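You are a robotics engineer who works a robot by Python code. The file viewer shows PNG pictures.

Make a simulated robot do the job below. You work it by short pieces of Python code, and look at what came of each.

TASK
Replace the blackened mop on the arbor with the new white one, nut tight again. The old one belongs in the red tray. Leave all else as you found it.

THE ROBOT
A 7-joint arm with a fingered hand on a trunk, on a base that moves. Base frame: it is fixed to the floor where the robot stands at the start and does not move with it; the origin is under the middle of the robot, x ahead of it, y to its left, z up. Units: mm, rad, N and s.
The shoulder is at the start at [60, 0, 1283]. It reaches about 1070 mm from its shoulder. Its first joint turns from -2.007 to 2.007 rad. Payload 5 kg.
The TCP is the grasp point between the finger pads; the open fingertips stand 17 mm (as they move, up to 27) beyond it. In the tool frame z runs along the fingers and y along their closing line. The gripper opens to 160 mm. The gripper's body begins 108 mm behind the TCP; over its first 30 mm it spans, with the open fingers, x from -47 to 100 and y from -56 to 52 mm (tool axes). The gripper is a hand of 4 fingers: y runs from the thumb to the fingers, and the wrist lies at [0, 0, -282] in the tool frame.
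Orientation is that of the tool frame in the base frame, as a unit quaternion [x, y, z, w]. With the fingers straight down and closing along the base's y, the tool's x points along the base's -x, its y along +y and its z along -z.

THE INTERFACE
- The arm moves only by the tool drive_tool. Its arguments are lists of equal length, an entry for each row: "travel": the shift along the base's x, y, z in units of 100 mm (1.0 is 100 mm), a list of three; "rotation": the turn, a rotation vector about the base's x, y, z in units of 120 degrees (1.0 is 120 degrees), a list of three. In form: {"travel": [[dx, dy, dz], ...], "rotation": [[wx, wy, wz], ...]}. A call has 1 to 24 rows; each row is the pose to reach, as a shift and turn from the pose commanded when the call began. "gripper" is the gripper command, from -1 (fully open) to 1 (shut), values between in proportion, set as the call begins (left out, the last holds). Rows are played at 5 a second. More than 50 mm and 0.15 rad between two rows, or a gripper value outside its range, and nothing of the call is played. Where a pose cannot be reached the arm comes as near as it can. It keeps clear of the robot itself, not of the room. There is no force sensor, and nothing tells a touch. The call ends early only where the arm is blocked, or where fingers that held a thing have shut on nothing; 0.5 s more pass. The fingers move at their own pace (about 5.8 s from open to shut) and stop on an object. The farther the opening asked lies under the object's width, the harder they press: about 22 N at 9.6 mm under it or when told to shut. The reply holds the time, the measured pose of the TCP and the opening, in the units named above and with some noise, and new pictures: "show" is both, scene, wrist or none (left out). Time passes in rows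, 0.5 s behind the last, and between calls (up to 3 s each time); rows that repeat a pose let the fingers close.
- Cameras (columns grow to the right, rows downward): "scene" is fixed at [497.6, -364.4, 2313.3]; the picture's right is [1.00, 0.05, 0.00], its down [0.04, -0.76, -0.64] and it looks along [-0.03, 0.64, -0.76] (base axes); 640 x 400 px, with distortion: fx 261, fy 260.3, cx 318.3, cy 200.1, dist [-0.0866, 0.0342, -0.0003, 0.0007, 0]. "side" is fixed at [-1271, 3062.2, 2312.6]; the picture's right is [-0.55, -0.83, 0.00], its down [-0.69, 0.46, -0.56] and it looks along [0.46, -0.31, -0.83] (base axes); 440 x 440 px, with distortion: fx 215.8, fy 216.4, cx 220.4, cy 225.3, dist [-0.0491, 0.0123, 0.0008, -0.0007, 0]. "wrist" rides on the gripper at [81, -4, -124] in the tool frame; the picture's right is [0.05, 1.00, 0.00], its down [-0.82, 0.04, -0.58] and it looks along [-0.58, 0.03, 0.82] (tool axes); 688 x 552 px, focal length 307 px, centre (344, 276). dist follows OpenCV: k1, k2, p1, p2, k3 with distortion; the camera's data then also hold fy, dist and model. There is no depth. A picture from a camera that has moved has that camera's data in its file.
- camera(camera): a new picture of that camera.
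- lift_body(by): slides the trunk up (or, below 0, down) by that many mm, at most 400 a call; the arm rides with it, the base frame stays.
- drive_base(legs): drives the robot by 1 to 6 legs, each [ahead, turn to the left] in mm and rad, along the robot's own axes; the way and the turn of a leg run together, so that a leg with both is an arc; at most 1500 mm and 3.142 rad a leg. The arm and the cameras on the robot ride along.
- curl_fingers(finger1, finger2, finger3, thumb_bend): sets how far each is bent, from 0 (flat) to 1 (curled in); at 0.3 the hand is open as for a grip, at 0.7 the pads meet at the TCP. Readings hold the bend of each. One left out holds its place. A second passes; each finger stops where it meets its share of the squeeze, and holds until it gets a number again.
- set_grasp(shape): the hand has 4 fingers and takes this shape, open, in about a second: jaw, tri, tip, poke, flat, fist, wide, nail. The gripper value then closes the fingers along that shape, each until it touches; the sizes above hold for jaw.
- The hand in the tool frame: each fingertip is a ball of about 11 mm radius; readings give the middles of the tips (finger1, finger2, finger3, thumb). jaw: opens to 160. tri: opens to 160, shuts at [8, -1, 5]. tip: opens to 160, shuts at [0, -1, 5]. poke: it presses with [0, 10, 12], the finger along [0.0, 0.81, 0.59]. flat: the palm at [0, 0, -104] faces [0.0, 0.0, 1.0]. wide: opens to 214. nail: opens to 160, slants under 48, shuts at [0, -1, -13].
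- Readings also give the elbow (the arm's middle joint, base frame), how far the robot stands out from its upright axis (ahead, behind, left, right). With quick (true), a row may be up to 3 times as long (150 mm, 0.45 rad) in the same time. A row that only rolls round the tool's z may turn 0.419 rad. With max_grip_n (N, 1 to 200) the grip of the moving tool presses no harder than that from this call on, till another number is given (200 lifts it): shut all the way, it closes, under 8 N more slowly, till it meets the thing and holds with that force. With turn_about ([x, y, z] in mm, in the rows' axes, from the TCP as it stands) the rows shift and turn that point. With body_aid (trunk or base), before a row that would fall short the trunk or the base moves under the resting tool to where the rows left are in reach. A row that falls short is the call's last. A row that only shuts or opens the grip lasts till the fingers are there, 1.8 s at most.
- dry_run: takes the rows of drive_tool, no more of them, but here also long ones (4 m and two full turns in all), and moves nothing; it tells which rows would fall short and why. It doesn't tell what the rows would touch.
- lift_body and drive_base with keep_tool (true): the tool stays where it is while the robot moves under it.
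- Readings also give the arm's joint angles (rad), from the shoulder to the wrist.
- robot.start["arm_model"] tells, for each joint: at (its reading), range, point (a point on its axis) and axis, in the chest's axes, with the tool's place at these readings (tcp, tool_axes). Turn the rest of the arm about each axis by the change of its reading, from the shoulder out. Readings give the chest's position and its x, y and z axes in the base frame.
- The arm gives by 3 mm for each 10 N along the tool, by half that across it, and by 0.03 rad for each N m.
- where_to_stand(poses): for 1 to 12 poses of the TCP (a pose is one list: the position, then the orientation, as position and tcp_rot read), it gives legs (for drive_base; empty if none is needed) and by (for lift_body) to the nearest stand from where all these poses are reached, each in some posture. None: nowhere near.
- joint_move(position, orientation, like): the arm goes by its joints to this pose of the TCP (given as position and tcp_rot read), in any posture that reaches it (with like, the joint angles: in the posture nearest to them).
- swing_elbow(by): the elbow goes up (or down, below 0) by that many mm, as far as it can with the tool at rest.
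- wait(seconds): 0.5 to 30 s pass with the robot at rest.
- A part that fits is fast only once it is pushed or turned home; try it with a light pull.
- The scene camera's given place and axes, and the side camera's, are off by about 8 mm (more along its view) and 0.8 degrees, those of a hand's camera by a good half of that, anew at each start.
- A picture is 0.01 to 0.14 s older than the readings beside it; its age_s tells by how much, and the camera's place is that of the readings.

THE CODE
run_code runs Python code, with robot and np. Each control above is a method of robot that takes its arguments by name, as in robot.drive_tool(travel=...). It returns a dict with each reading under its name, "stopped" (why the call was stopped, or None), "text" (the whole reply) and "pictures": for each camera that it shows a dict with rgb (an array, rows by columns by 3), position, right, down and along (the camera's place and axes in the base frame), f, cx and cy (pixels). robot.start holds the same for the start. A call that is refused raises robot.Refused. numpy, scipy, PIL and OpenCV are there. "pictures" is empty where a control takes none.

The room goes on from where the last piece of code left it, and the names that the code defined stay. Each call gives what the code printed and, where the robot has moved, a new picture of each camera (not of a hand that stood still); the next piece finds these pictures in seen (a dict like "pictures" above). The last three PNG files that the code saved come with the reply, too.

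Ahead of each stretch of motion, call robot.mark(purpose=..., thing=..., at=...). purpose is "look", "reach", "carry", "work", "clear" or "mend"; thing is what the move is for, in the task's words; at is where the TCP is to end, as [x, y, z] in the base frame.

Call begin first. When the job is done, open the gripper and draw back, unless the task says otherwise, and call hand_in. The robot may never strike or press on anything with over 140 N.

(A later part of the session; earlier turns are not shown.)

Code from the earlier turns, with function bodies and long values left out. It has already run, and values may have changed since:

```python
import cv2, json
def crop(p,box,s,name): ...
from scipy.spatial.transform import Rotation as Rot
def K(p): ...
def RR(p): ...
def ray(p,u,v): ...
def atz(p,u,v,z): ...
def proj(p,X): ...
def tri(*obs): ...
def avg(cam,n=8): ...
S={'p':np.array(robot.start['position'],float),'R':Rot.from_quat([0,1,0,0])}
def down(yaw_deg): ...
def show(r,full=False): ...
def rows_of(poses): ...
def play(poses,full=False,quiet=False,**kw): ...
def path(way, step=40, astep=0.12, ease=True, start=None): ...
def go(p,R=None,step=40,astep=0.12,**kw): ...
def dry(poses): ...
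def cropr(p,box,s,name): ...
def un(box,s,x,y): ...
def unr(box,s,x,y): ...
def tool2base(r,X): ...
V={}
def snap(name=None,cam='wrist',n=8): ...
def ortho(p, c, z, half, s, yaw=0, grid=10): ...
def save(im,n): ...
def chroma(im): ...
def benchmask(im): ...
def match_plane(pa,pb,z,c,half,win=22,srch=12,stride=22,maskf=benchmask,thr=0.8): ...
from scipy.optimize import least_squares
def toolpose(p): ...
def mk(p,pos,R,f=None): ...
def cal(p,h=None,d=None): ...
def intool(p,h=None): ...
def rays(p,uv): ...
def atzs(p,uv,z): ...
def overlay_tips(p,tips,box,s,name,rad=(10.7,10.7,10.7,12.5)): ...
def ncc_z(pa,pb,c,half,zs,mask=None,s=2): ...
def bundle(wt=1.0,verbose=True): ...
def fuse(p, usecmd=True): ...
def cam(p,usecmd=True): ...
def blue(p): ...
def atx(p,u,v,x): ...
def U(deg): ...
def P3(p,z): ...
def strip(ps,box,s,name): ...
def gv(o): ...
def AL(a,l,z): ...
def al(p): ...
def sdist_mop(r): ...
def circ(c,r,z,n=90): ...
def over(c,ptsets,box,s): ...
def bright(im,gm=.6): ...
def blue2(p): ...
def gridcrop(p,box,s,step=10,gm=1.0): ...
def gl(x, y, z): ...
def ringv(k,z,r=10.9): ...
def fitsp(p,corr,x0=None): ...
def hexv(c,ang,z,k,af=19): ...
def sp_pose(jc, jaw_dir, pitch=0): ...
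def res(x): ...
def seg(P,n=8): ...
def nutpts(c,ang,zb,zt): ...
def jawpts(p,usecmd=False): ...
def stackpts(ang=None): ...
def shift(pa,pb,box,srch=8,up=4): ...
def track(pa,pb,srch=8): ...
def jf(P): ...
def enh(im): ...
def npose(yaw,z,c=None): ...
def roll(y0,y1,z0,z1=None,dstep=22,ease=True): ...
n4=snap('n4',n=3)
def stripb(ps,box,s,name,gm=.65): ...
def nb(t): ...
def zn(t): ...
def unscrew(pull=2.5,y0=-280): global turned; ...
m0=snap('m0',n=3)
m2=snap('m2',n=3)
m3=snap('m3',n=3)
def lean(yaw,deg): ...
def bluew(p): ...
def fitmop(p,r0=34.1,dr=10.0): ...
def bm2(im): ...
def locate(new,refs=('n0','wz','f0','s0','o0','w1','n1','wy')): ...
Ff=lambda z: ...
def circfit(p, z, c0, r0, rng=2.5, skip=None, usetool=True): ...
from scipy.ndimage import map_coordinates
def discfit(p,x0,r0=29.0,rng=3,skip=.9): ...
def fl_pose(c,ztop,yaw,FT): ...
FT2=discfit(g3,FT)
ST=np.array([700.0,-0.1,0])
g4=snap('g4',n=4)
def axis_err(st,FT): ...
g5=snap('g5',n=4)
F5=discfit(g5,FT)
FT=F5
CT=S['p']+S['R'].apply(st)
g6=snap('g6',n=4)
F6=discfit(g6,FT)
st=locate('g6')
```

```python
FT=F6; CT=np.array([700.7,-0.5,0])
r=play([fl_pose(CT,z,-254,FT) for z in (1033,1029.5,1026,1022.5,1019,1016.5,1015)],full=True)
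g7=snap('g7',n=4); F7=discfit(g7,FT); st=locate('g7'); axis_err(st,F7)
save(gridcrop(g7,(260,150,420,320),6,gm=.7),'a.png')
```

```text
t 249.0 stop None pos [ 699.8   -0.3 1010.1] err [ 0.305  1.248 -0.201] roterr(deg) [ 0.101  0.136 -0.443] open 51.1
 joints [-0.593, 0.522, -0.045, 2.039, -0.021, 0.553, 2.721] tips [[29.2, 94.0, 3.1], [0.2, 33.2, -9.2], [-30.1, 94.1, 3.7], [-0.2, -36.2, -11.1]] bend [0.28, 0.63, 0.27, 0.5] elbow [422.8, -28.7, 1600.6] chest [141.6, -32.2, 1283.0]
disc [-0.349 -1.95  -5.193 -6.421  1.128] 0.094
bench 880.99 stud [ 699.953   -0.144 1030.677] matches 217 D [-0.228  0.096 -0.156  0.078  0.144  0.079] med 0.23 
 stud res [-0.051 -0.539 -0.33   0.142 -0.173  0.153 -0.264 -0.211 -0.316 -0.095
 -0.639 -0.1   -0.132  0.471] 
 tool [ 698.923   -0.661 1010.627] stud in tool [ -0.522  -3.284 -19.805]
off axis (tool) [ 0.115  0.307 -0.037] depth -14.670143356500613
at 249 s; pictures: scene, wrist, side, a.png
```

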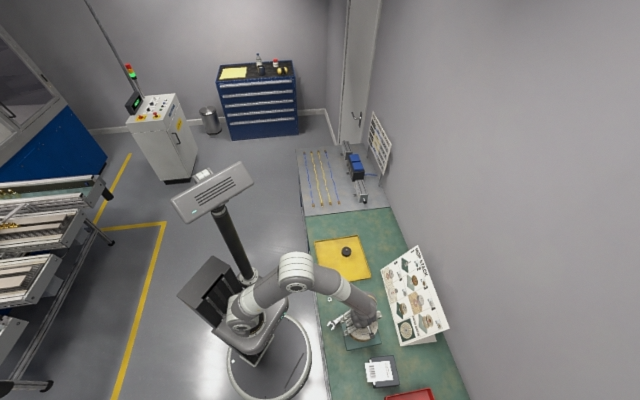

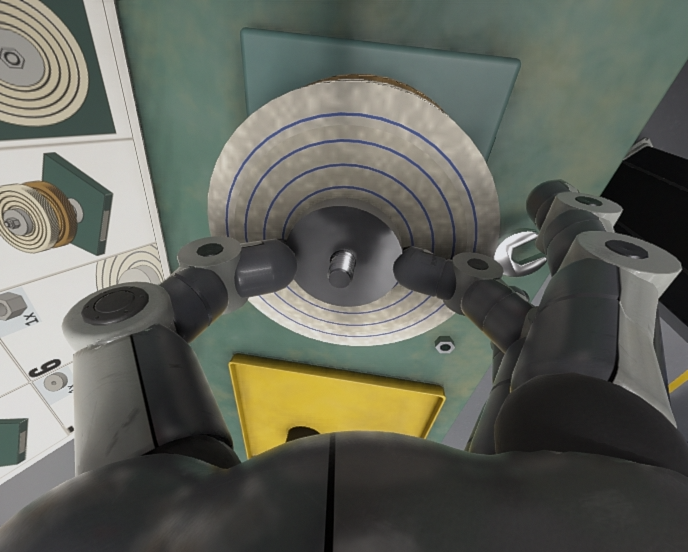

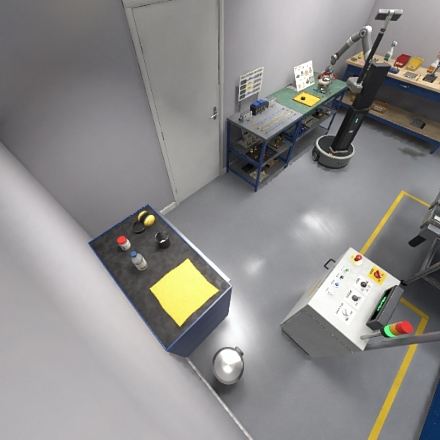

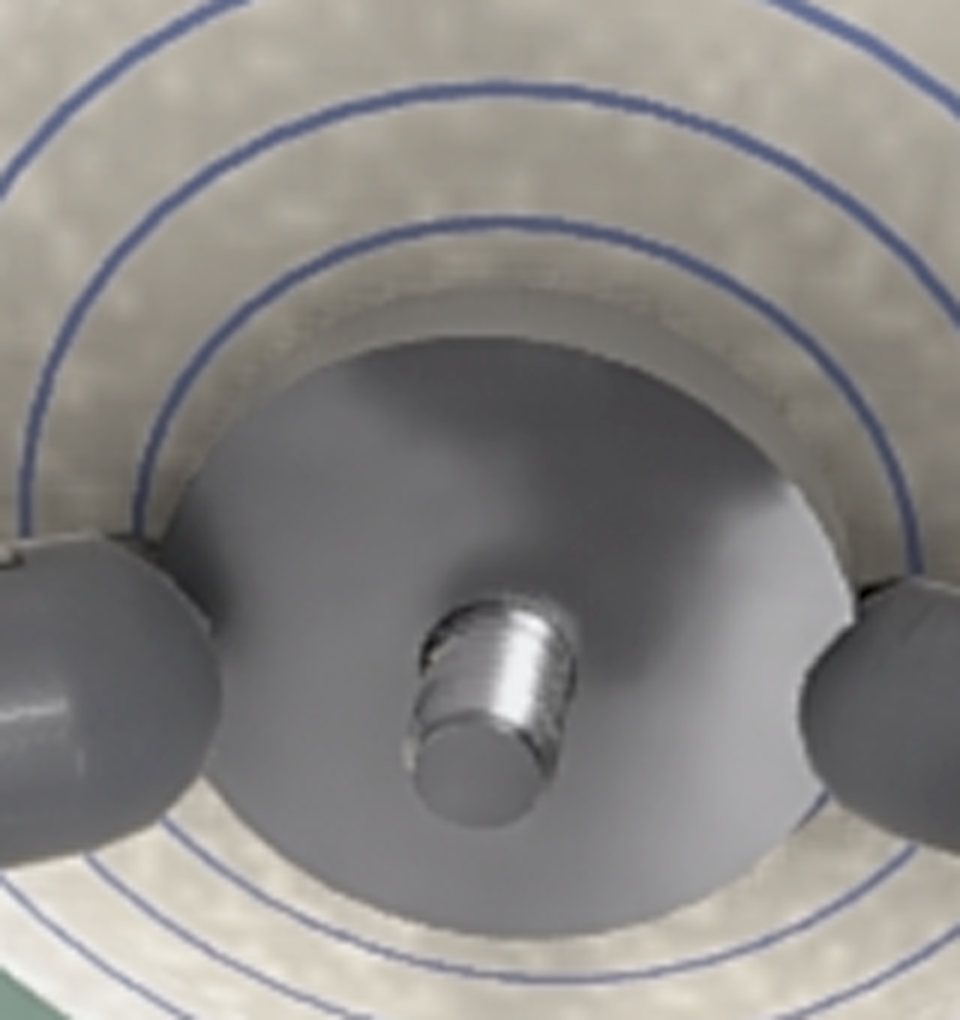

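```python
robot.mark(purpose='clear',thing='flange',at=[700,0,1055])
p0=S['p'].copy(); Rc=S['R']; NC=np.array([700.2,-0.2,0])
r=play([(p0+[0,0,z],Rc) for z in (-0.8,-0.5,1,3,6,12,22,34)]+[npose(-254,1055)],gripper=gv(60),full=True)
g8=snap('g8',n=4); F8=discfit(g8,[0,-1,41,0,0],skip=2); st=locate('g8'); axis_err(st,F8)
robot.mark(purpose='reach',thing='nut',at=[542.5,150,879])
r=play(roll(-254,40,1055,dstep=23),gripper=gv(30))
NP=np.array([542.6,149.8,0])
r=play(path([([590,105,1050],down(70)),(P3(NP,990),down(86)),(P3(NP,930),down(86))],step=35,astep=.14)+[(P3(NP,z),down(86)) for z in (915,905,900)],full=True)
k0=snap('k0',n=4)
def hexfit(p,x0,skip=None,rng=2.5,tilt=False):
    # top face of the nut in the tool frame: x,y,z,angle
    c=intool(p); gimg=cv2.GaussianBlur(p['f32'],(0,0),.6); x=np.array(x0,float)
    for it in range(4):
        uvs=[];ks=[]
        for k in range(6):
            if skip and k in skip: continue
            a=np.radians(x[3]+30+60*k); n=np.array([np.cos(a),np.sin(a),0]); t=np.array([-n[1],n[0],0])
            for s_ in np.linspace(-4,4,7):
                rr=np.arange(9.5-min(rng,2.2),9.5+rng,.1); uv=proj(c,x[:3]+rr[:,None]*n+s_*t)
                v=np.stack([map_coordinates(gimg[...,j],[uv[:,1],uv[:,0]],order=1) for j in range(3)],1); d=np.convolve(np.linalg.norm(np.gradient(v,axis=0),axis=1),np.ones(5),'same'); uvs.append(uv[np.argmax(d)]);ks.append(k)
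        ks=np.array(ks)
        def res(x):
            X=atzs(c,np.array(uvs),x[2])-x[:3]; a=np.radians(x[3]+30+60*ks); return X[:,0]*np.cos(a)+X[:,1]*np.sin(a)-9.5
        s=least_squares(res,x,loss='cauchy',f_scale=.15); x=s.x; rng=max(.8,rng*.6)
    print('hex',x,round(np.median(abs(s.fun)),3)); return x
hexfit(m2,[0,-1,-12,0]); hexfit(m3,[0,-1,25,0]); K0=hexfit(k0,[0,-1,10,0])
stripb([g8,k0],(280,160,410,300),5,'a.png')
```

```text
t 252.3 stop None pos [ 700.6   -0.1 1055.7] err [0.977 0.265 0.7  ] roterr(deg) [ 0.344 -0.115  0.1  ] open 59.5
 joints [-0.649, 0.49, -0.093, 1.927, -0.145, 0.843, 2.693] tips [[29.9, 123.4, -13.7], [-0.3, 39.9, -3.5], [-30.3, 120.3, -11.1], [0.2, -42.4, -5.1]] bend [0.03, 0.57, 0.04, 0.42] elbow [407.3, -22.6, 1603.8] chest [141.3, -33.7, 1282.4]
disc [ 0.161 -0.651 41.92   0.589  0.714] 0.1
bench 880.9 stud [ 700.05    -0.178 1030.647] matches 315 D [-0.738  0.363 -0.322  0.153  0.036 -0.017] med 0.23 
 stud res [-0.045 -0.53  -0.336  0.151 -0.208  0.161 -0.302 -0.245 -0.368 -0.092
 -0.646 -0.104 -0.156  0.477] 
 tool [ 699.794   -0.408 1055.723] stud in tool [ 0.06  -0.244 25.077]
off axis (tool) [0.109 0.233 0.001] depth -16.84667878240227
t 255.6 stop None pos [ 699.5    0.9 1056. ] err [-0.314  0.64   1.   ] roterr(deg) [ 0.294 -0.137  0.133] open 30.8
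t 258.5 stop None pos [542.7 148.6 899.5] err [ 0.1 -1.2 -0.5] roterr(deg) [ 0.078 -0.084 -0.05 ] open 30.8
 joints [-0.295, 0.902, 0.771, 2.225, -1.489, 0.698, -1.618] tips [[29.9, 124.0, -14.7], [0.1, 25.3, -11.9], [-29.5, 122.8, -12.6], [0.1, -28.4, -13.6]] bend [0.02, 0.68, 0.02, 0.53] elbow [517.0, -86.6, 1499.6] chest [141.7, -33.3, 1282.2]
hex [  0.577  -1.121 -12.261   0.918] 0.06
hex [ 0.235 -1.664 23.295  1.226] 0.092
hex [ 0.341 -0.536  9.238  0.093] 0.017
at 259 s; pictures: scene, wrist, side, a.png
```

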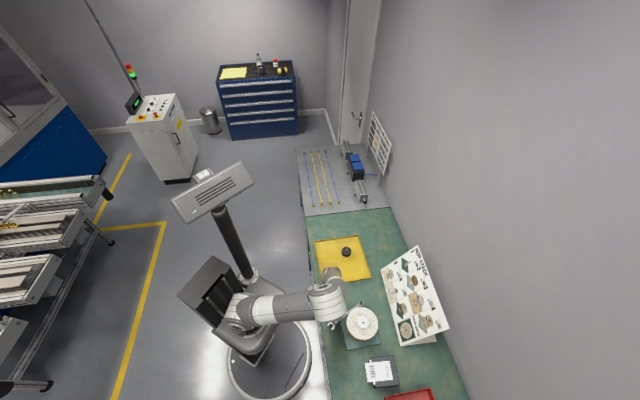

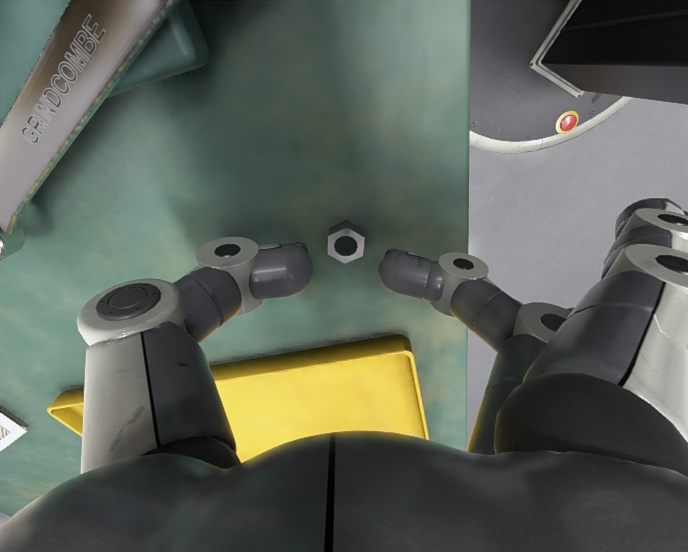

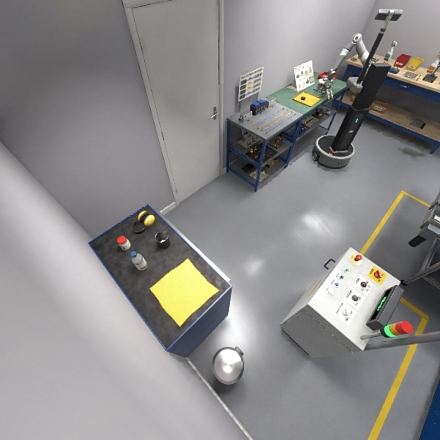

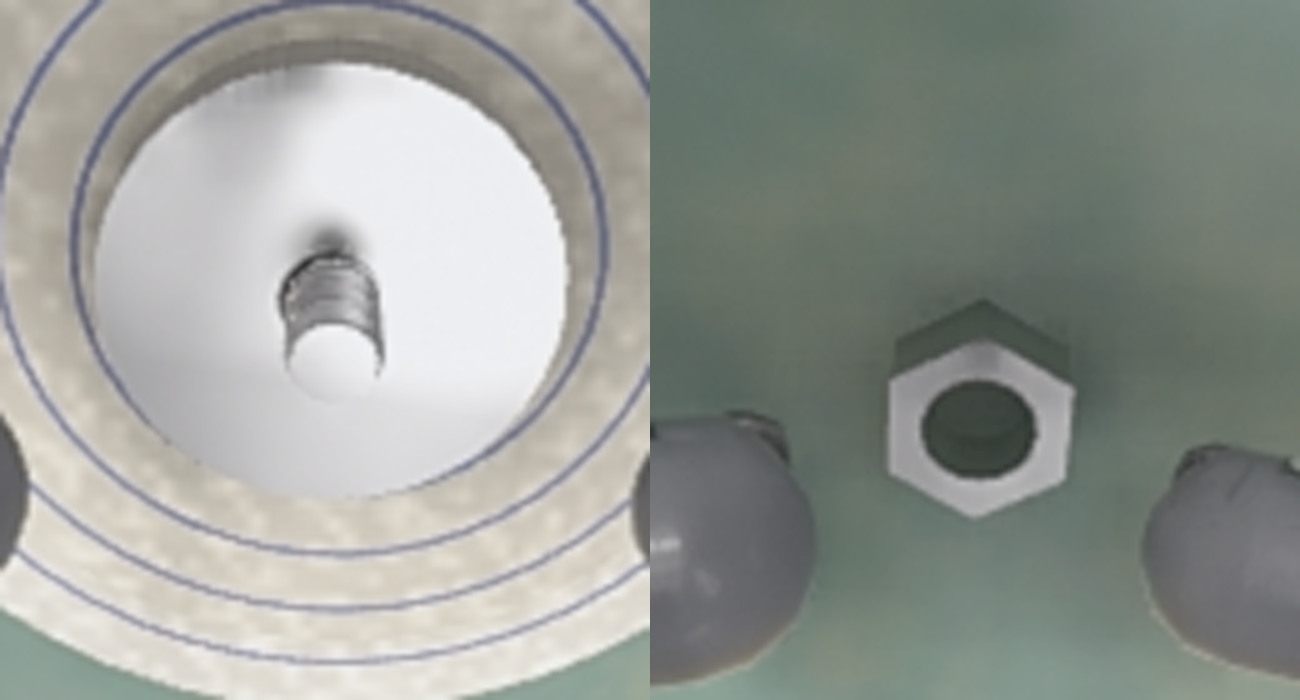

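```python
NP=NP+down(86).apply([0.3,0.3,0])
r=play([(P3(NP,z),down(86)) for z in (895,888,882,878,876.5)],full=True)
r=play([(S['p'],S['R'])]*2,gripper=1.0,max_grip_n=8,full=True)
k1=snap('k1',n=3)
robot.mark(purpose='carry',thing='nut',at=[700,0,1017])
r=play([(P3(NP,z),down(86)) for z in (880,887,895,903)],full=True)
k2=snap('k2',n=4)
stripb([m0,k1,k2],(305,220,385,305),6,'a.png')
```

```text
t 259.8 stop None pos [540.7 149.2 879.1] err [-1.58  -0.322  2.6  ] roterr(deg) [ 0.078 -0.084 -0.05 ] open 30.8
 joints [-0.328, 0.942, 0.723, 2.213, -1.55, 0.668, -1.553] tips [[29.9, 124.0, -14.7], [0.1, 25.3, -11.9], [-29.5, 122.8, -12.6], [0.1, -28.4, -13.6]] bend [0.02, 0.68, 0.02, 0.53] elbow [526.8, -75.8, 1484.5] chest [141.6, -33.4, 1282.2]
t 261.7 stop None pos [540.9 149.2 879. ] err [-1.38  -0.322  2.5  ] roterr(deg) [ 0.078 -0.084 -0.05 ] open 13.9
 joints [-0.328, 0.942, 0.723, 2.213, -1.55, 0.668, -1.553] tips [[29.9, 106.2, -1.9], [0.7, 15.9, -12.5], [-30.4, 105.4, -0.7], [0.5, -21.8, -14.4]] bend [0.18, 0.72, 0.17, 0.56] elbow [526.8, -75.8, 1484.5] chest [141.6, -33.3, 1282.2]
t 263.1 stop None pos [541.4 149.7 903.9] err [-0.88   0.178  0.9  ] roterr(deg) [ 0.073 -0.246 -0.134] open 13.9
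 joints [-0.293, 0.888, 0.775, 2.232, -1.473, 0.695, -1.625] tips [[30.1, 95.8, 4.6], [0.7, 15.9, -12.5], [-30.0, 98.4, 3.2], [0.5, -21.8, -14.4]] bend [0.27, 0.72, 0.24, 0.56] elbow [513.9, -87.3, 1503.2] chest [141.7, -33.4, 1282.2]
at 263 s; pictures: scene, wrist, side, a.png
```

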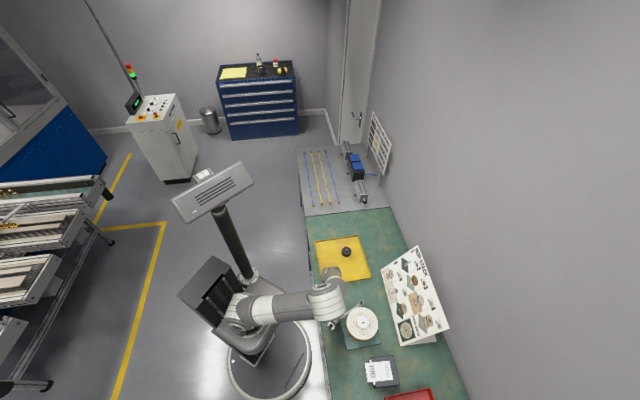

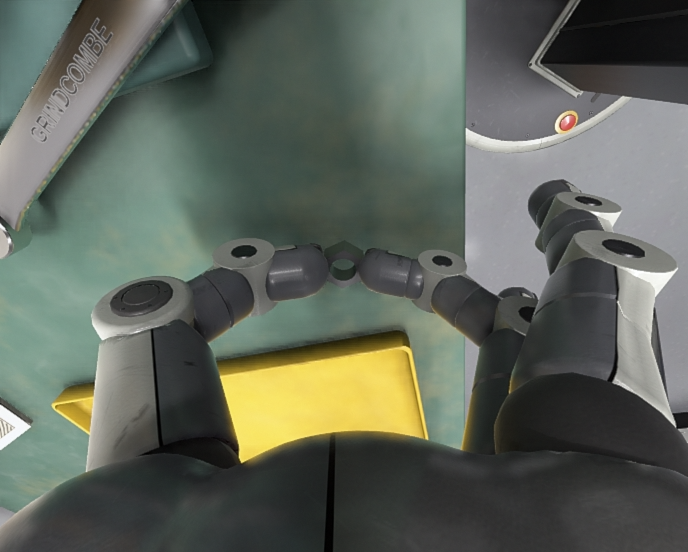

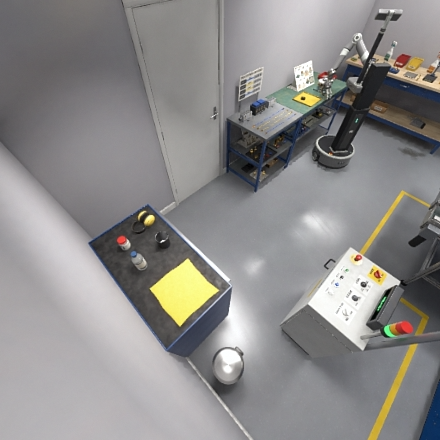

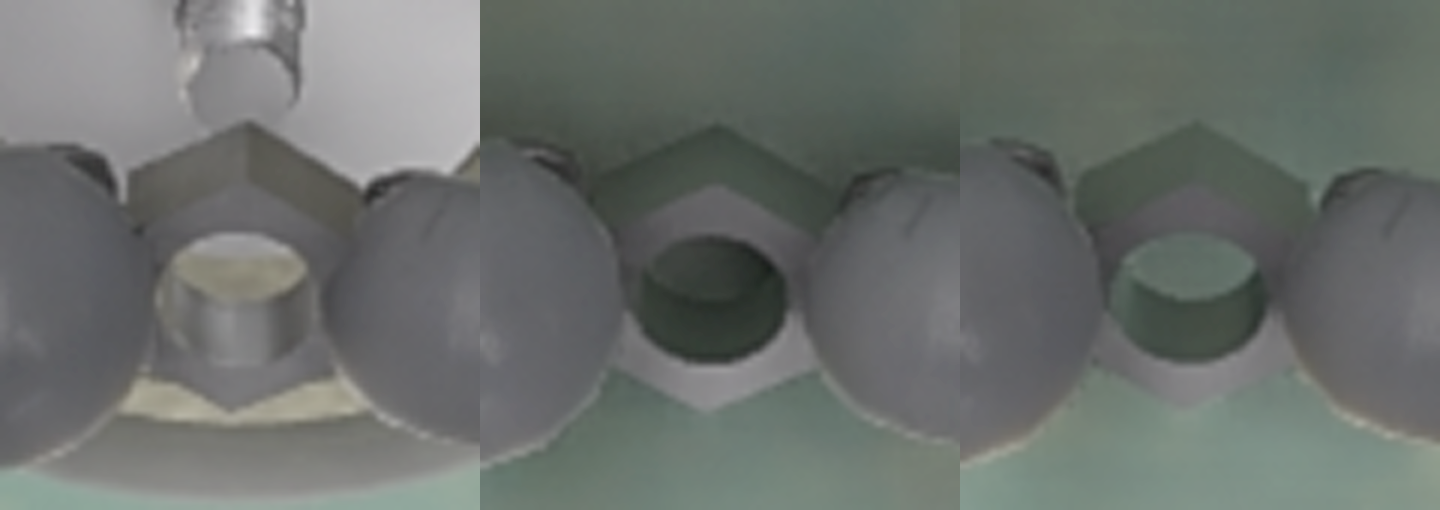

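```python
NT=atz(intool(k2),*un((305,220),6,1188-960,297),-11.2); print('nut top centre in tool',NT)
def kpose(yaw,z,c): R=down(yaw); return P3(c,z)-R.apply([NT[0],NT[1],0]),R
ST=np.array([700.3,-0.2,0])
r=play(path([(P3(NP,990),down(86)),([570,125,1050],down(84)),([670,30,1062],down(80)),kpose(80,1056,ST)],step=32)+[kpose(80,z,ST) for z in (1049,1043,1039,1037)],full=True)
k3=snap('k3',n=4); st=locate('k3'); discfit(k3,[0,-1,23,0,0],skip=.6)
stripb([k3],(285,170,405,305),7,'a.png')
```

```text
nut top centre in tool [ -0.809  -1.768 -11.2  ]
t 266.8 stop None pos [ 697.5    0.6 1037.7] err [-0.919  1.29   0.7  ] roterr(deg) [-0.014 -0.162 -0.227] open 13.1
 joints [0.199, 0.784, 0.997, 1.943, -1.136, 1.061, -2.466] tips [[30.1, 95.8, 4.6], [0.7, 15.9, -12.5], [-30.4, 94.4, 5.0], [-0.1, -21.1, -12.9]] bend [0.27, 0.73, 0.26, 0.56] elbow [441.3, -208.1, 1544.0] chest [142.9, -33.2, 1281.3]
bench 881.03 stud [ 699.931   -0.143 1030.688] matches 189 D [-0.147  0.059 -0.045  0.194  0.127  0.097] med 0.23 
 stud res [-0.078 -0.514 -0.364  0.168 -0.15   0.139 -0.352 -0.221 -0.343 -0.089
 -0.659 -0.12  -0.172  0.484] 
 tool [ 696.869    0.488 1037.136] stud in tool [ 0.111 -3.135  6.443]
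disc [-0.244 -3.803 21.424  0.698 -3.666] 0.097
at 267 s; pictures: scene, wrist, side, a.png
```

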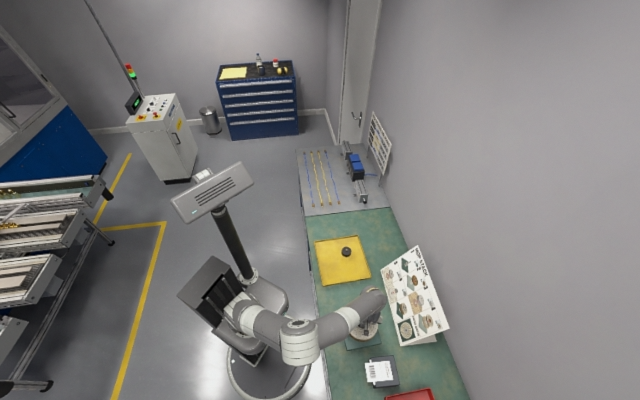

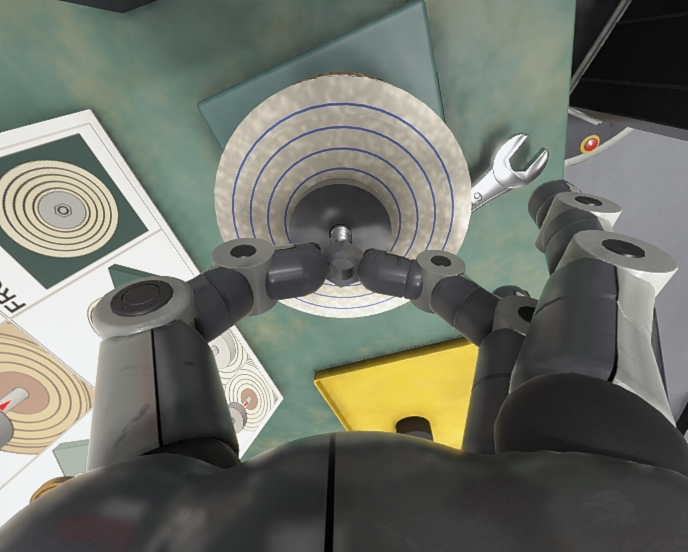

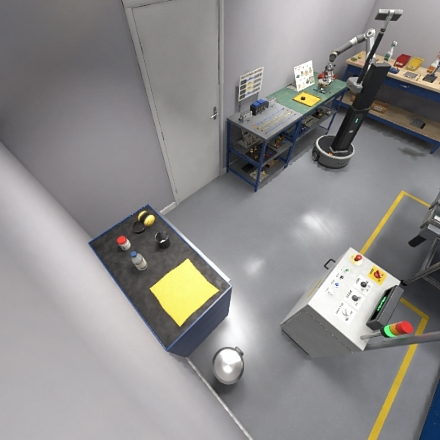

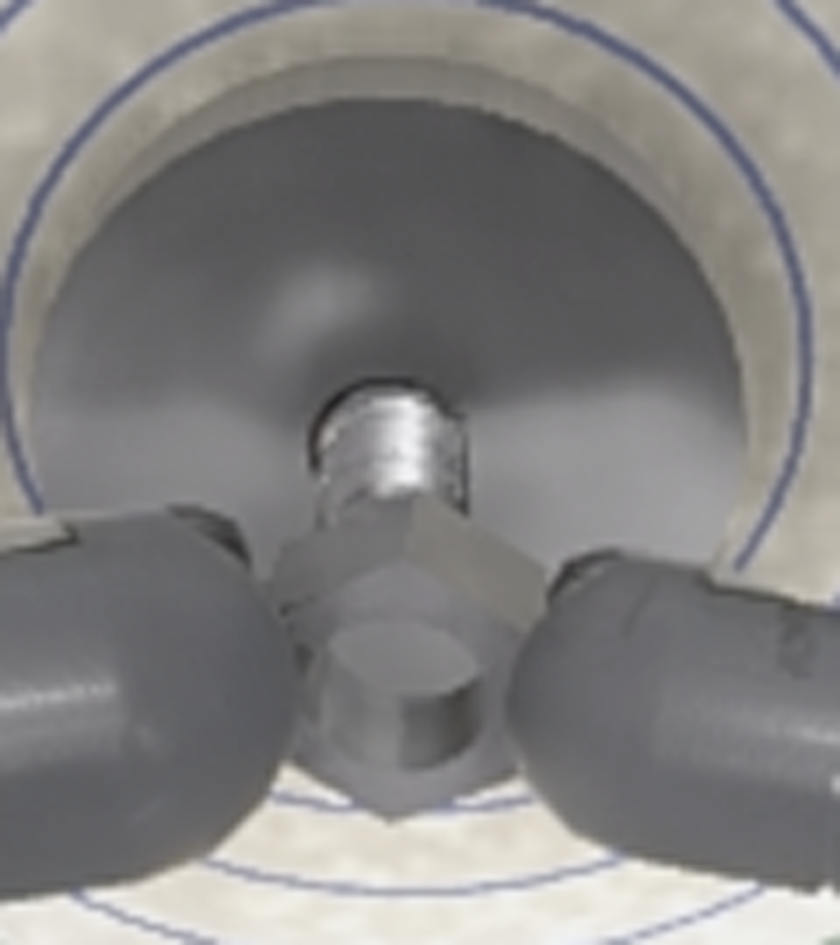

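```python
NT=atz(intool(k3),*un((285,170),7,402,695),-11.2); print(NT)
e=S['R'].apply([st[0]-NT[0],st[1]-NT[1],0]); p0=S['p']+0.5*e
r=play([(P3(p0,1034),S['R']),(P3(p0,1031.3),S['R'])])
k4=snap('k4',n=4); st=locate('k4')
stripb([k4],(285,170,405,305),7,'a.png')
```

```text
[ -0.692  -2.049 -11.2  ]
t 267.5 stop None pos [ 698.5   -0.5 1033.7] err [-0.383  0.679  2.4  ] roterr(deg) [-0.088 -0.074 -0.227] open 13.8
bench 881.21 stud [ 700.048   -0.135 1030.816] matches 195 D [-0.671 -0.067 -0.402  0.269  0.132  0.052] med 0.24 
 stud res [-0.094 -0.524 -0.401  0.166 -0.115  0.131 -0.356 -0.216 -0.353 -0.107
 -0.651 -0.082 -0.17   0.47 ] 
 tool [ 698.304   -0.9   1032.407] stud in tool [-1.052 -1.587  1.591]
at 268 s; pictures: scene, wrist, side, a.png
```

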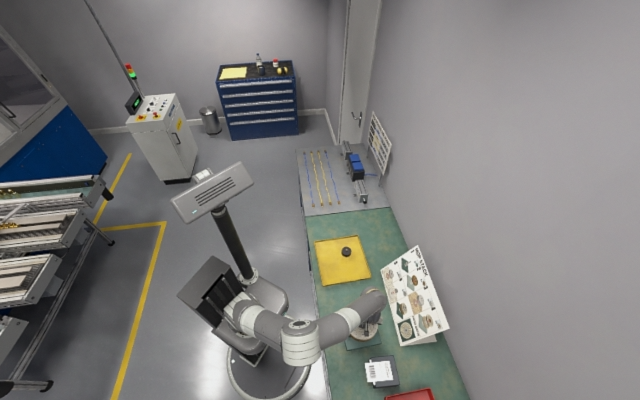

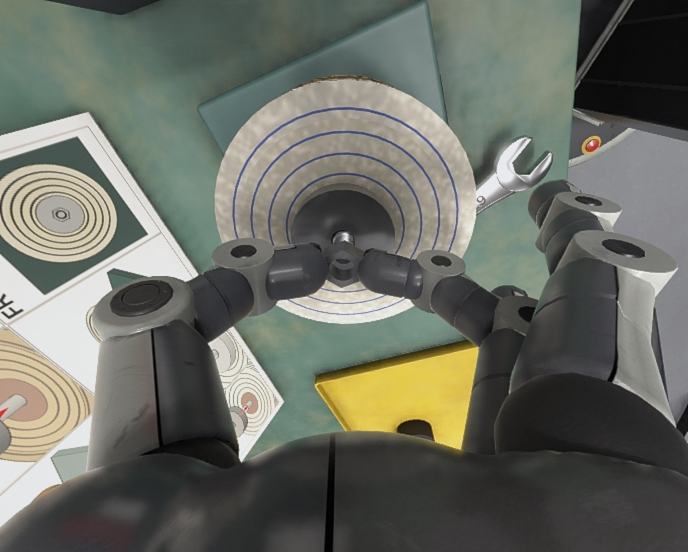

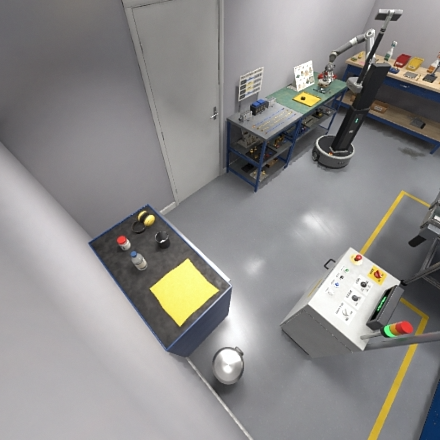

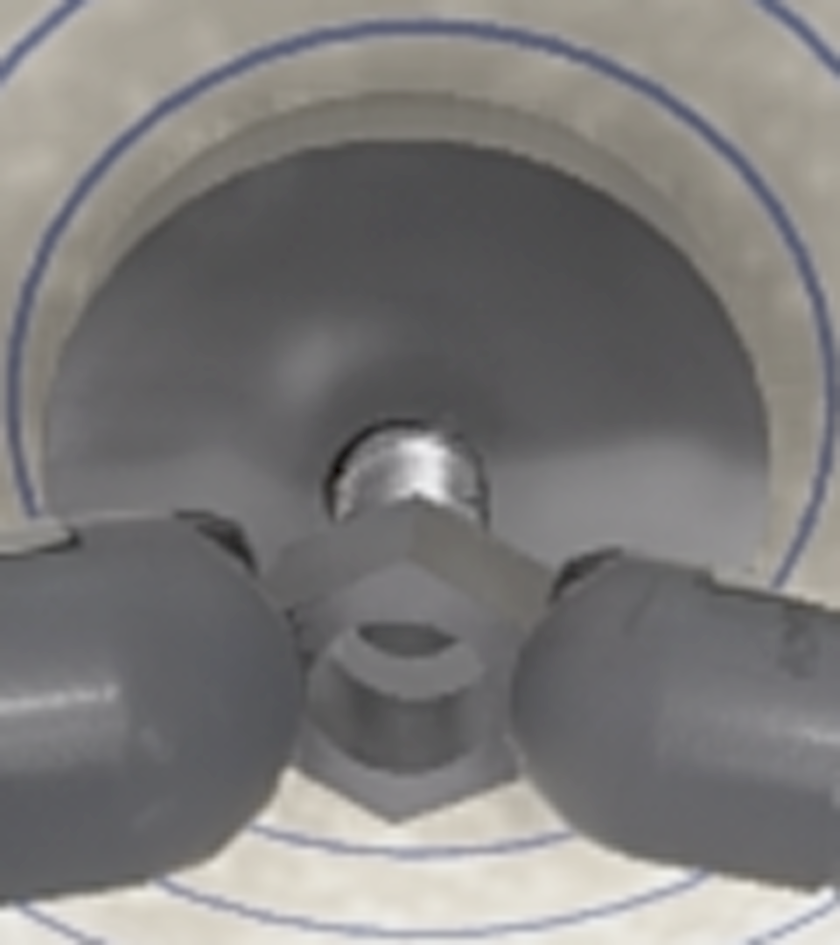

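```python
r=play([(P3(p0,z),S['R']) for z in (1029.5,1028,1026.5,1025,1023.5)],full=True)
k5=snap('k5',n=4); st=locate('k5')
stripb([k4,k5],(285,170,405,305),6,'a.png')
```

```text
t 268.8 stop None pos [ 698.5   -1.2 1023.7] err [-0.383 -0.021  0.2  ] roterr(deg) [-0.014 -0.162 -0.227] open 13.8
 joints [0.187, 0.803, 0.974, 1.943, -1.152, 1.038, -2.449] tips [[30.1, 95.8, 4.6], [0.7, 15.9, -12.5], [-30.0, 93.6, 5.4], [0.2, -21.4, -14.8]] bend [0.27, 0.73, 0.27, 0.56] elbow [453.6, -208.5, 1536.1] chest [142.9, -33.2, 1281.3]
bench 880.75 stud [ 700.002   -0.205 1030.53 ] matches 178 D [-0.359  0.564  0.538  0.147  0.099  0.11 ] med 0.23 
 stud res [-0.085 -0.526 -0.384  0.155 -0.105  0.121 -0.32  -0.262 -0.328 -0.078
 -0.64  -0.073 -0.175  0.473] 
 tool [ 698.074   -0.697 1024.559] stud in tool [-0.84  -1.805 -5.97 ]
at 269 s; pictures: scene, wrist, side, a.png
```

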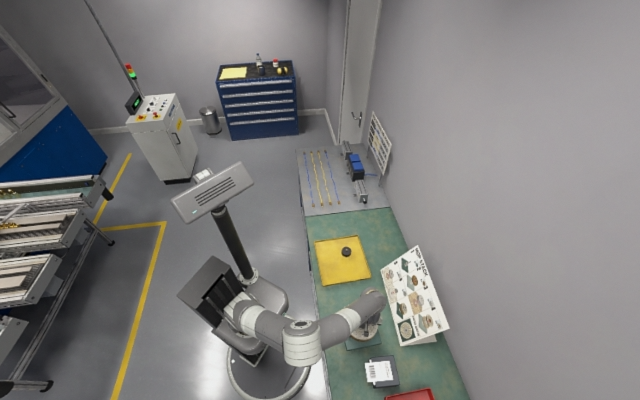

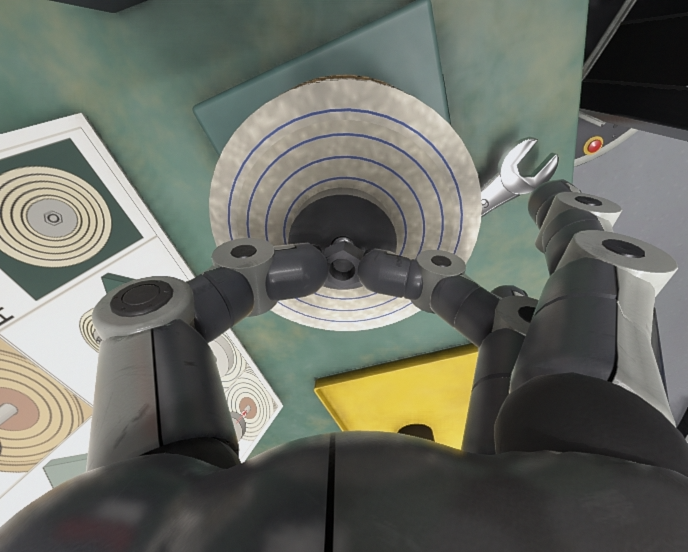

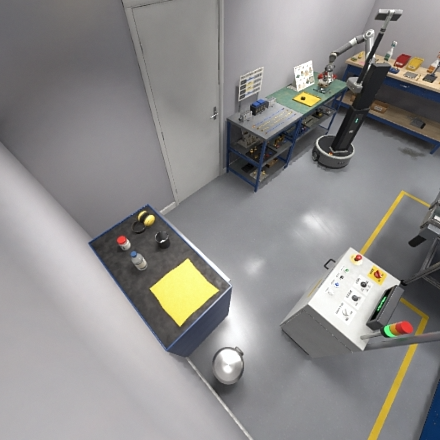

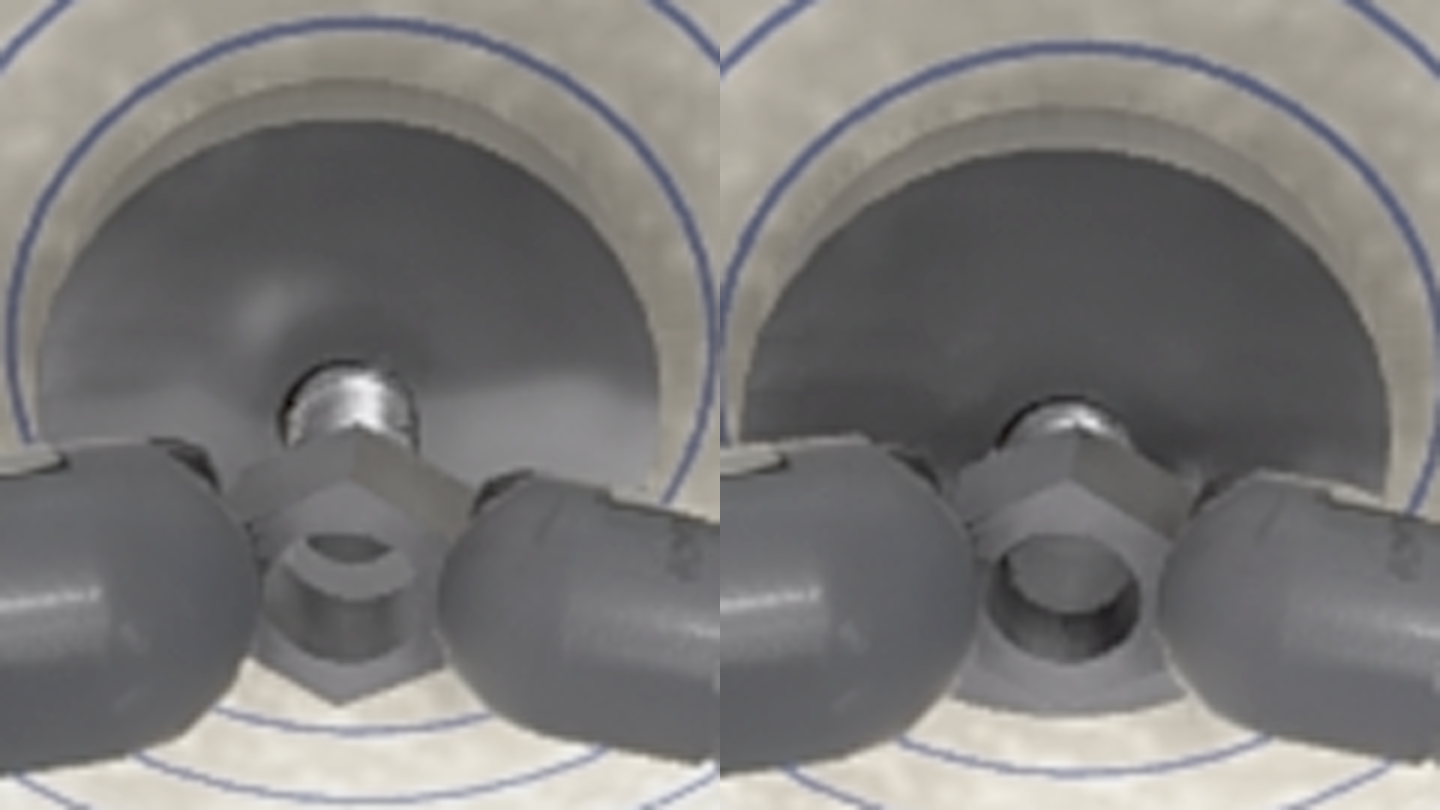

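```python
r=play([(P3(p0,z),S['R']) for z in (1021.5,1019.5,1017.5,1015.5)],full=True)
k6=snap('k6',n=4); st=locate('k6')
ST=np.array([700.5,-0.3,0]); NT=np.array([-0.8,-1.8,-11.2])
robot.mark(purpose='work',thing='nut',at=[700,0,1014])
def kroll(y0,y1,z0,z1,dstep=22):
    n=int(np.ceil(abs(y1-y0)/dstep)); w=np.ones(n+1); w[0]=w[-1]=.5; f=np.cumsum(w)/w.sum()
    return [kpose(y0+(y1-y0)*a,z0+(z1-z0)*a,ST) for a in f]
r=play(kroll(80,-272,1015.5,1014,dstep=17),full=True)
k7=snap('k7',n=4); st=locate('k7')
stripb([V['o1038'],k6,k7],(305,190,385,305),6,'a.png')
```

```text
t 269.7 stop None pos [ 698.1   -1.  1016.8] err [-0.783  0.179  1.3  ] roterr(deg) [ 0.06  -0.249 -0.227] open 14.6
 joints [0.178, 0.815, 0.96, 1.943, -1.162, 1.025, -2.435] tips [[30.1, 95.8, 4.6], [0.7, 15.9, -12.5], [-30.0, 93.6, 5.4], [0.4, -19.9, -15.3]] bend [0.27, 0.72, 0.27, 0.56] elbow [454.4, -208.0, 1530.7] chest [142.5, -33.3, 1281.4]
bench 880.97 stud [ 699.905   -0.147 1030.637] matches 170 D [-0.015  0.125  0.176  0.114  0.07   0.139] med 0.23 
 stud res [-0.075 -0.518 -0.387  0.165 -0.133  0.137 -0.35  -0.19  -0.318 -0.101
 -0.629 -0.117 -0.161  0.48 ] 
 tool [ 698.141   -1.05  1016.895] stud in tool [ -1.244  -1.59  -13.737]
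t 274.6 stop None pos [ 699.1   -0.6 1016.2] err [0.427 0.437 2.2  ] roterr(deg) [-0.165 -0.159 -0.269] open 14.3
 joints [-0.848, 0.581, -0.332, 1.943, 0.094, 0.771, 2.857] tips [[30.1, 95.8, 4.6], [0.3, 15.8, -13.0], [-30.0, 93.6, 5.4], [0.2, -21.4, -14.1]] bend [0.27, 0.73, 0.27, 0.57] elbow [425.8, 19.6, 1582.6] chest [142.8, -33.7, 1281.2]
bench 880.79 stud [ 700.06    -0.159 1030.557] matches 172 D [-0.785  0.272  0.191  0.252  0.117 -0.009] med 0.23 
 stud res [-0.071 -0.522 -0.34   0.151 -0.143  0.138 -0.297 -0.229 -0.322 -0.084
 -0.639 -0.1   -0.156  0.476] 
 tool [ 698.145   -1.113 1016.153] stud in tool [ -1.072  -1.859 -14.403]
at 275 s; pictures: scene, wrist, side, a.png
```

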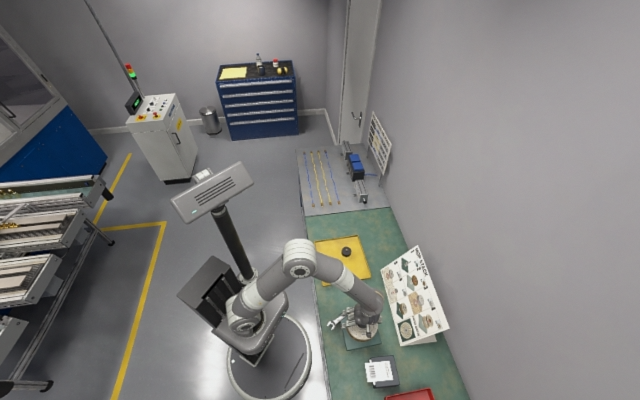

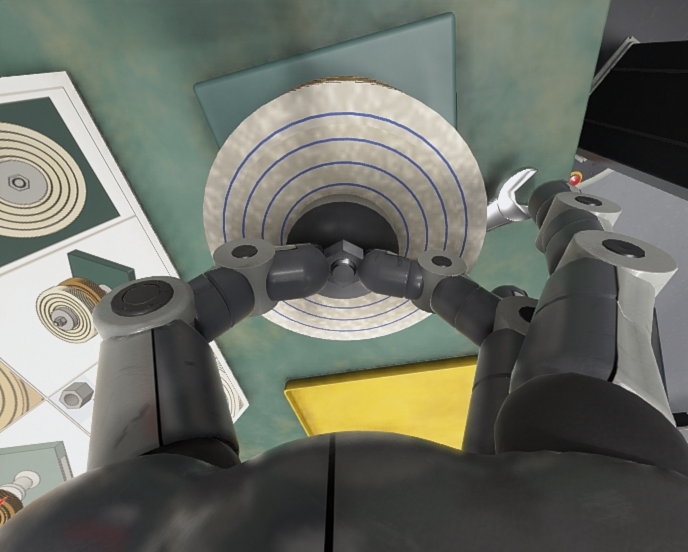

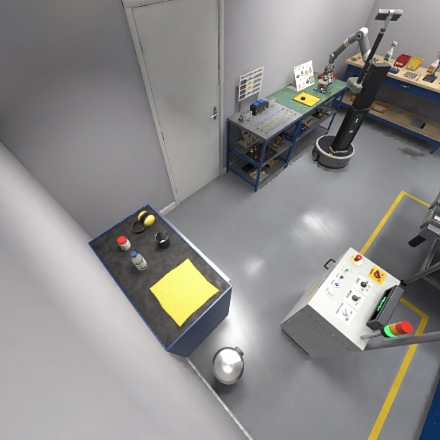

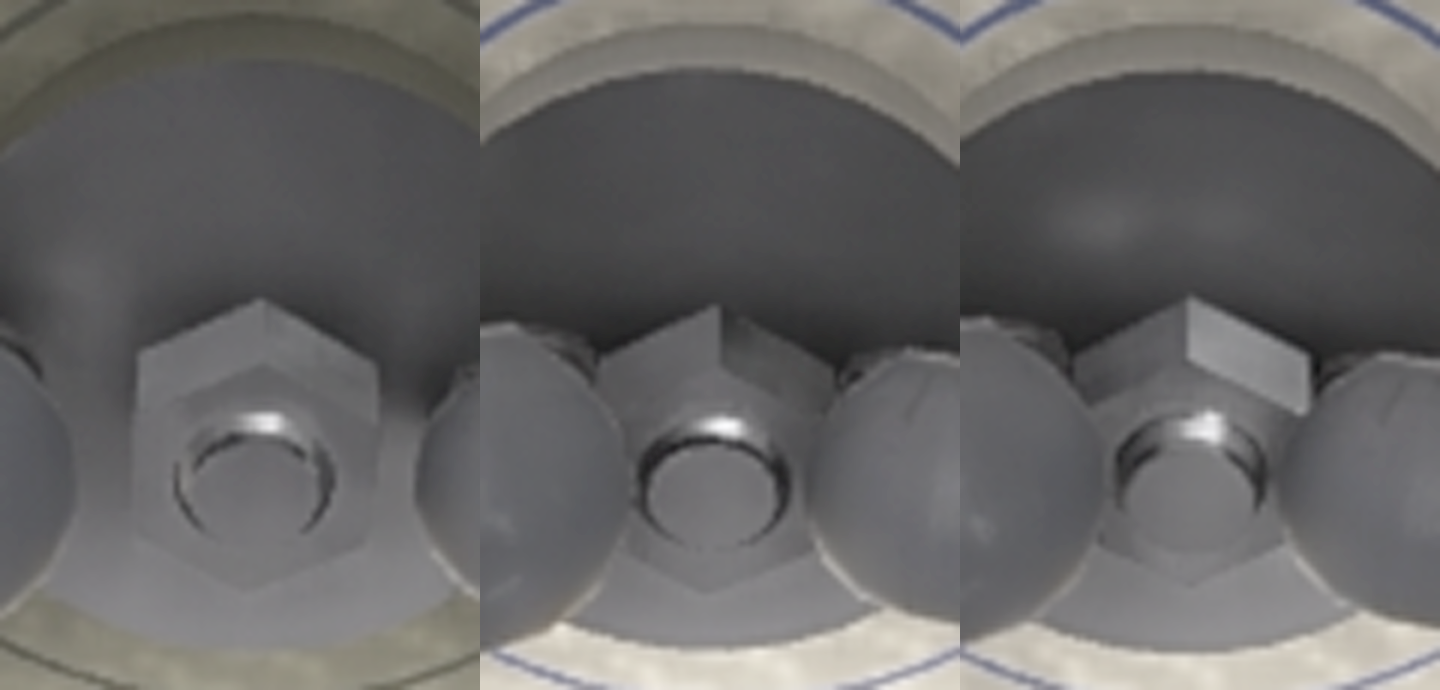

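```python
NC=np.array([700.4,-0.2,0]); PY=-1.0
r=play([(S['p'],S['R'])]+roll(-272,88,1015.8,dstep=23),gripper=gv(26))
k8=snap('k8',n=4)
r=play([npose(88,1015)]*3+roll(88,-272,1015,1013.8,dstep=20),gripper=1.0,max_grip_n=200,full=True)
k9=snap('k9',n=4)
stripb([n4,k8,k9],(305,190,385,305),6,'a.png')
```

```text
Traceback (most recent call last):
  File "code77", line 3, in <module>
    r=play([(S['p'],S['R'])]+roll(-272,88,1015.8,dstep=23),gripper=gv(26))
  File "code3", line 17, in play
    r=robot.drive_tool(travel=tr,rotation=ro,**kw)
Refused: row 2 steps farther than a row can; nothing moved
at 275 s; pictures: scene, wrist, side
```

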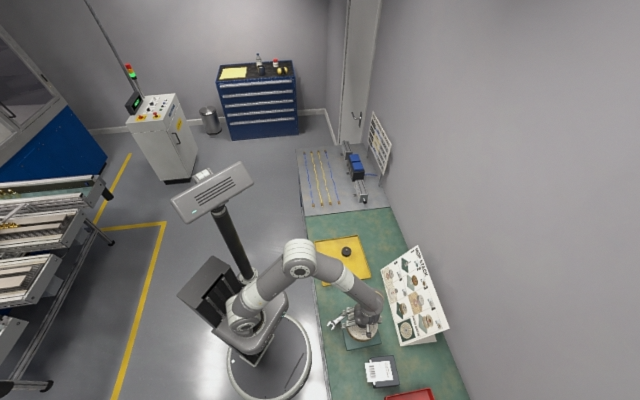

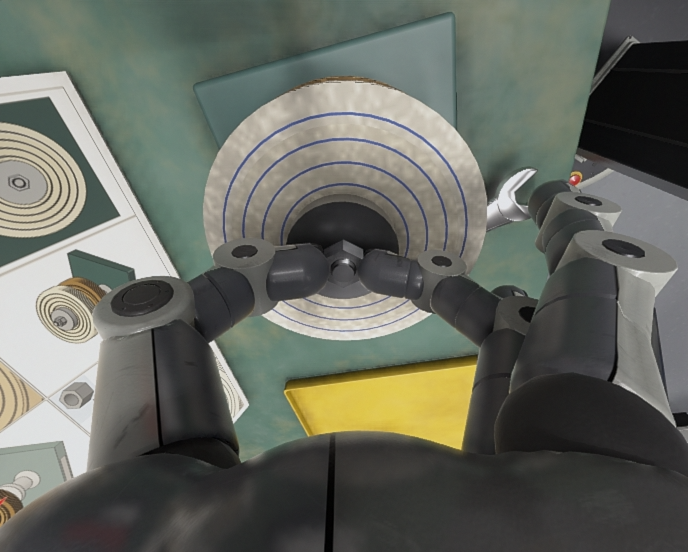

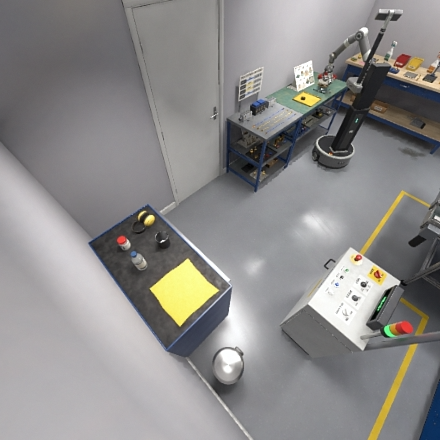

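```python
r=play([(S['p'],S['R']),npose(-268,1015.8)]+roll(-268,88,1015.8,dstep=23),gripper=gv(26))
k8=snap('k8',n=4)
r=play([(S['p'],S['R']),npose(88,1015)]+roll(88,-272,1015,1013.8,dstep=20),gripper=1.0,max_grip_n=200,full=True)
k9=snap('k9',n=4)
stripb([n4,k8,k9],(305,190,385,305),6,'a.png')
```

```text
t 279.7 stop None pos [ 699.6   -1.3 1018.4] err [ 0.199 -1.135  2.6  ] roterr(deg) [ 0.08  -0.082 -0.107] open 25.6
t 284.9 stop None pos [ 698.2    0.2 1016.3] err [-1.201  0.365  2.5  ] roterr(deg) [-0.085 -0.242 -0.269] open 11.9
 joints [-0.892, 0.59, -0.386, 1.943, 0.14, 0.777, 2.817] tips [[30.1, 99.7, 3.3], [-0.7, 15.3, -11.7], [-29.2, 94.9, 4.2], [0.2, -19.3, -15.8]] bend [0.23, 0.73, 0.27, 0.57] elbow [428.0, 30.2, 1585.1] chest [141.7, -32.1, 1280.8]
at 285 s; pictures: scene, wrist, side, a.png
```

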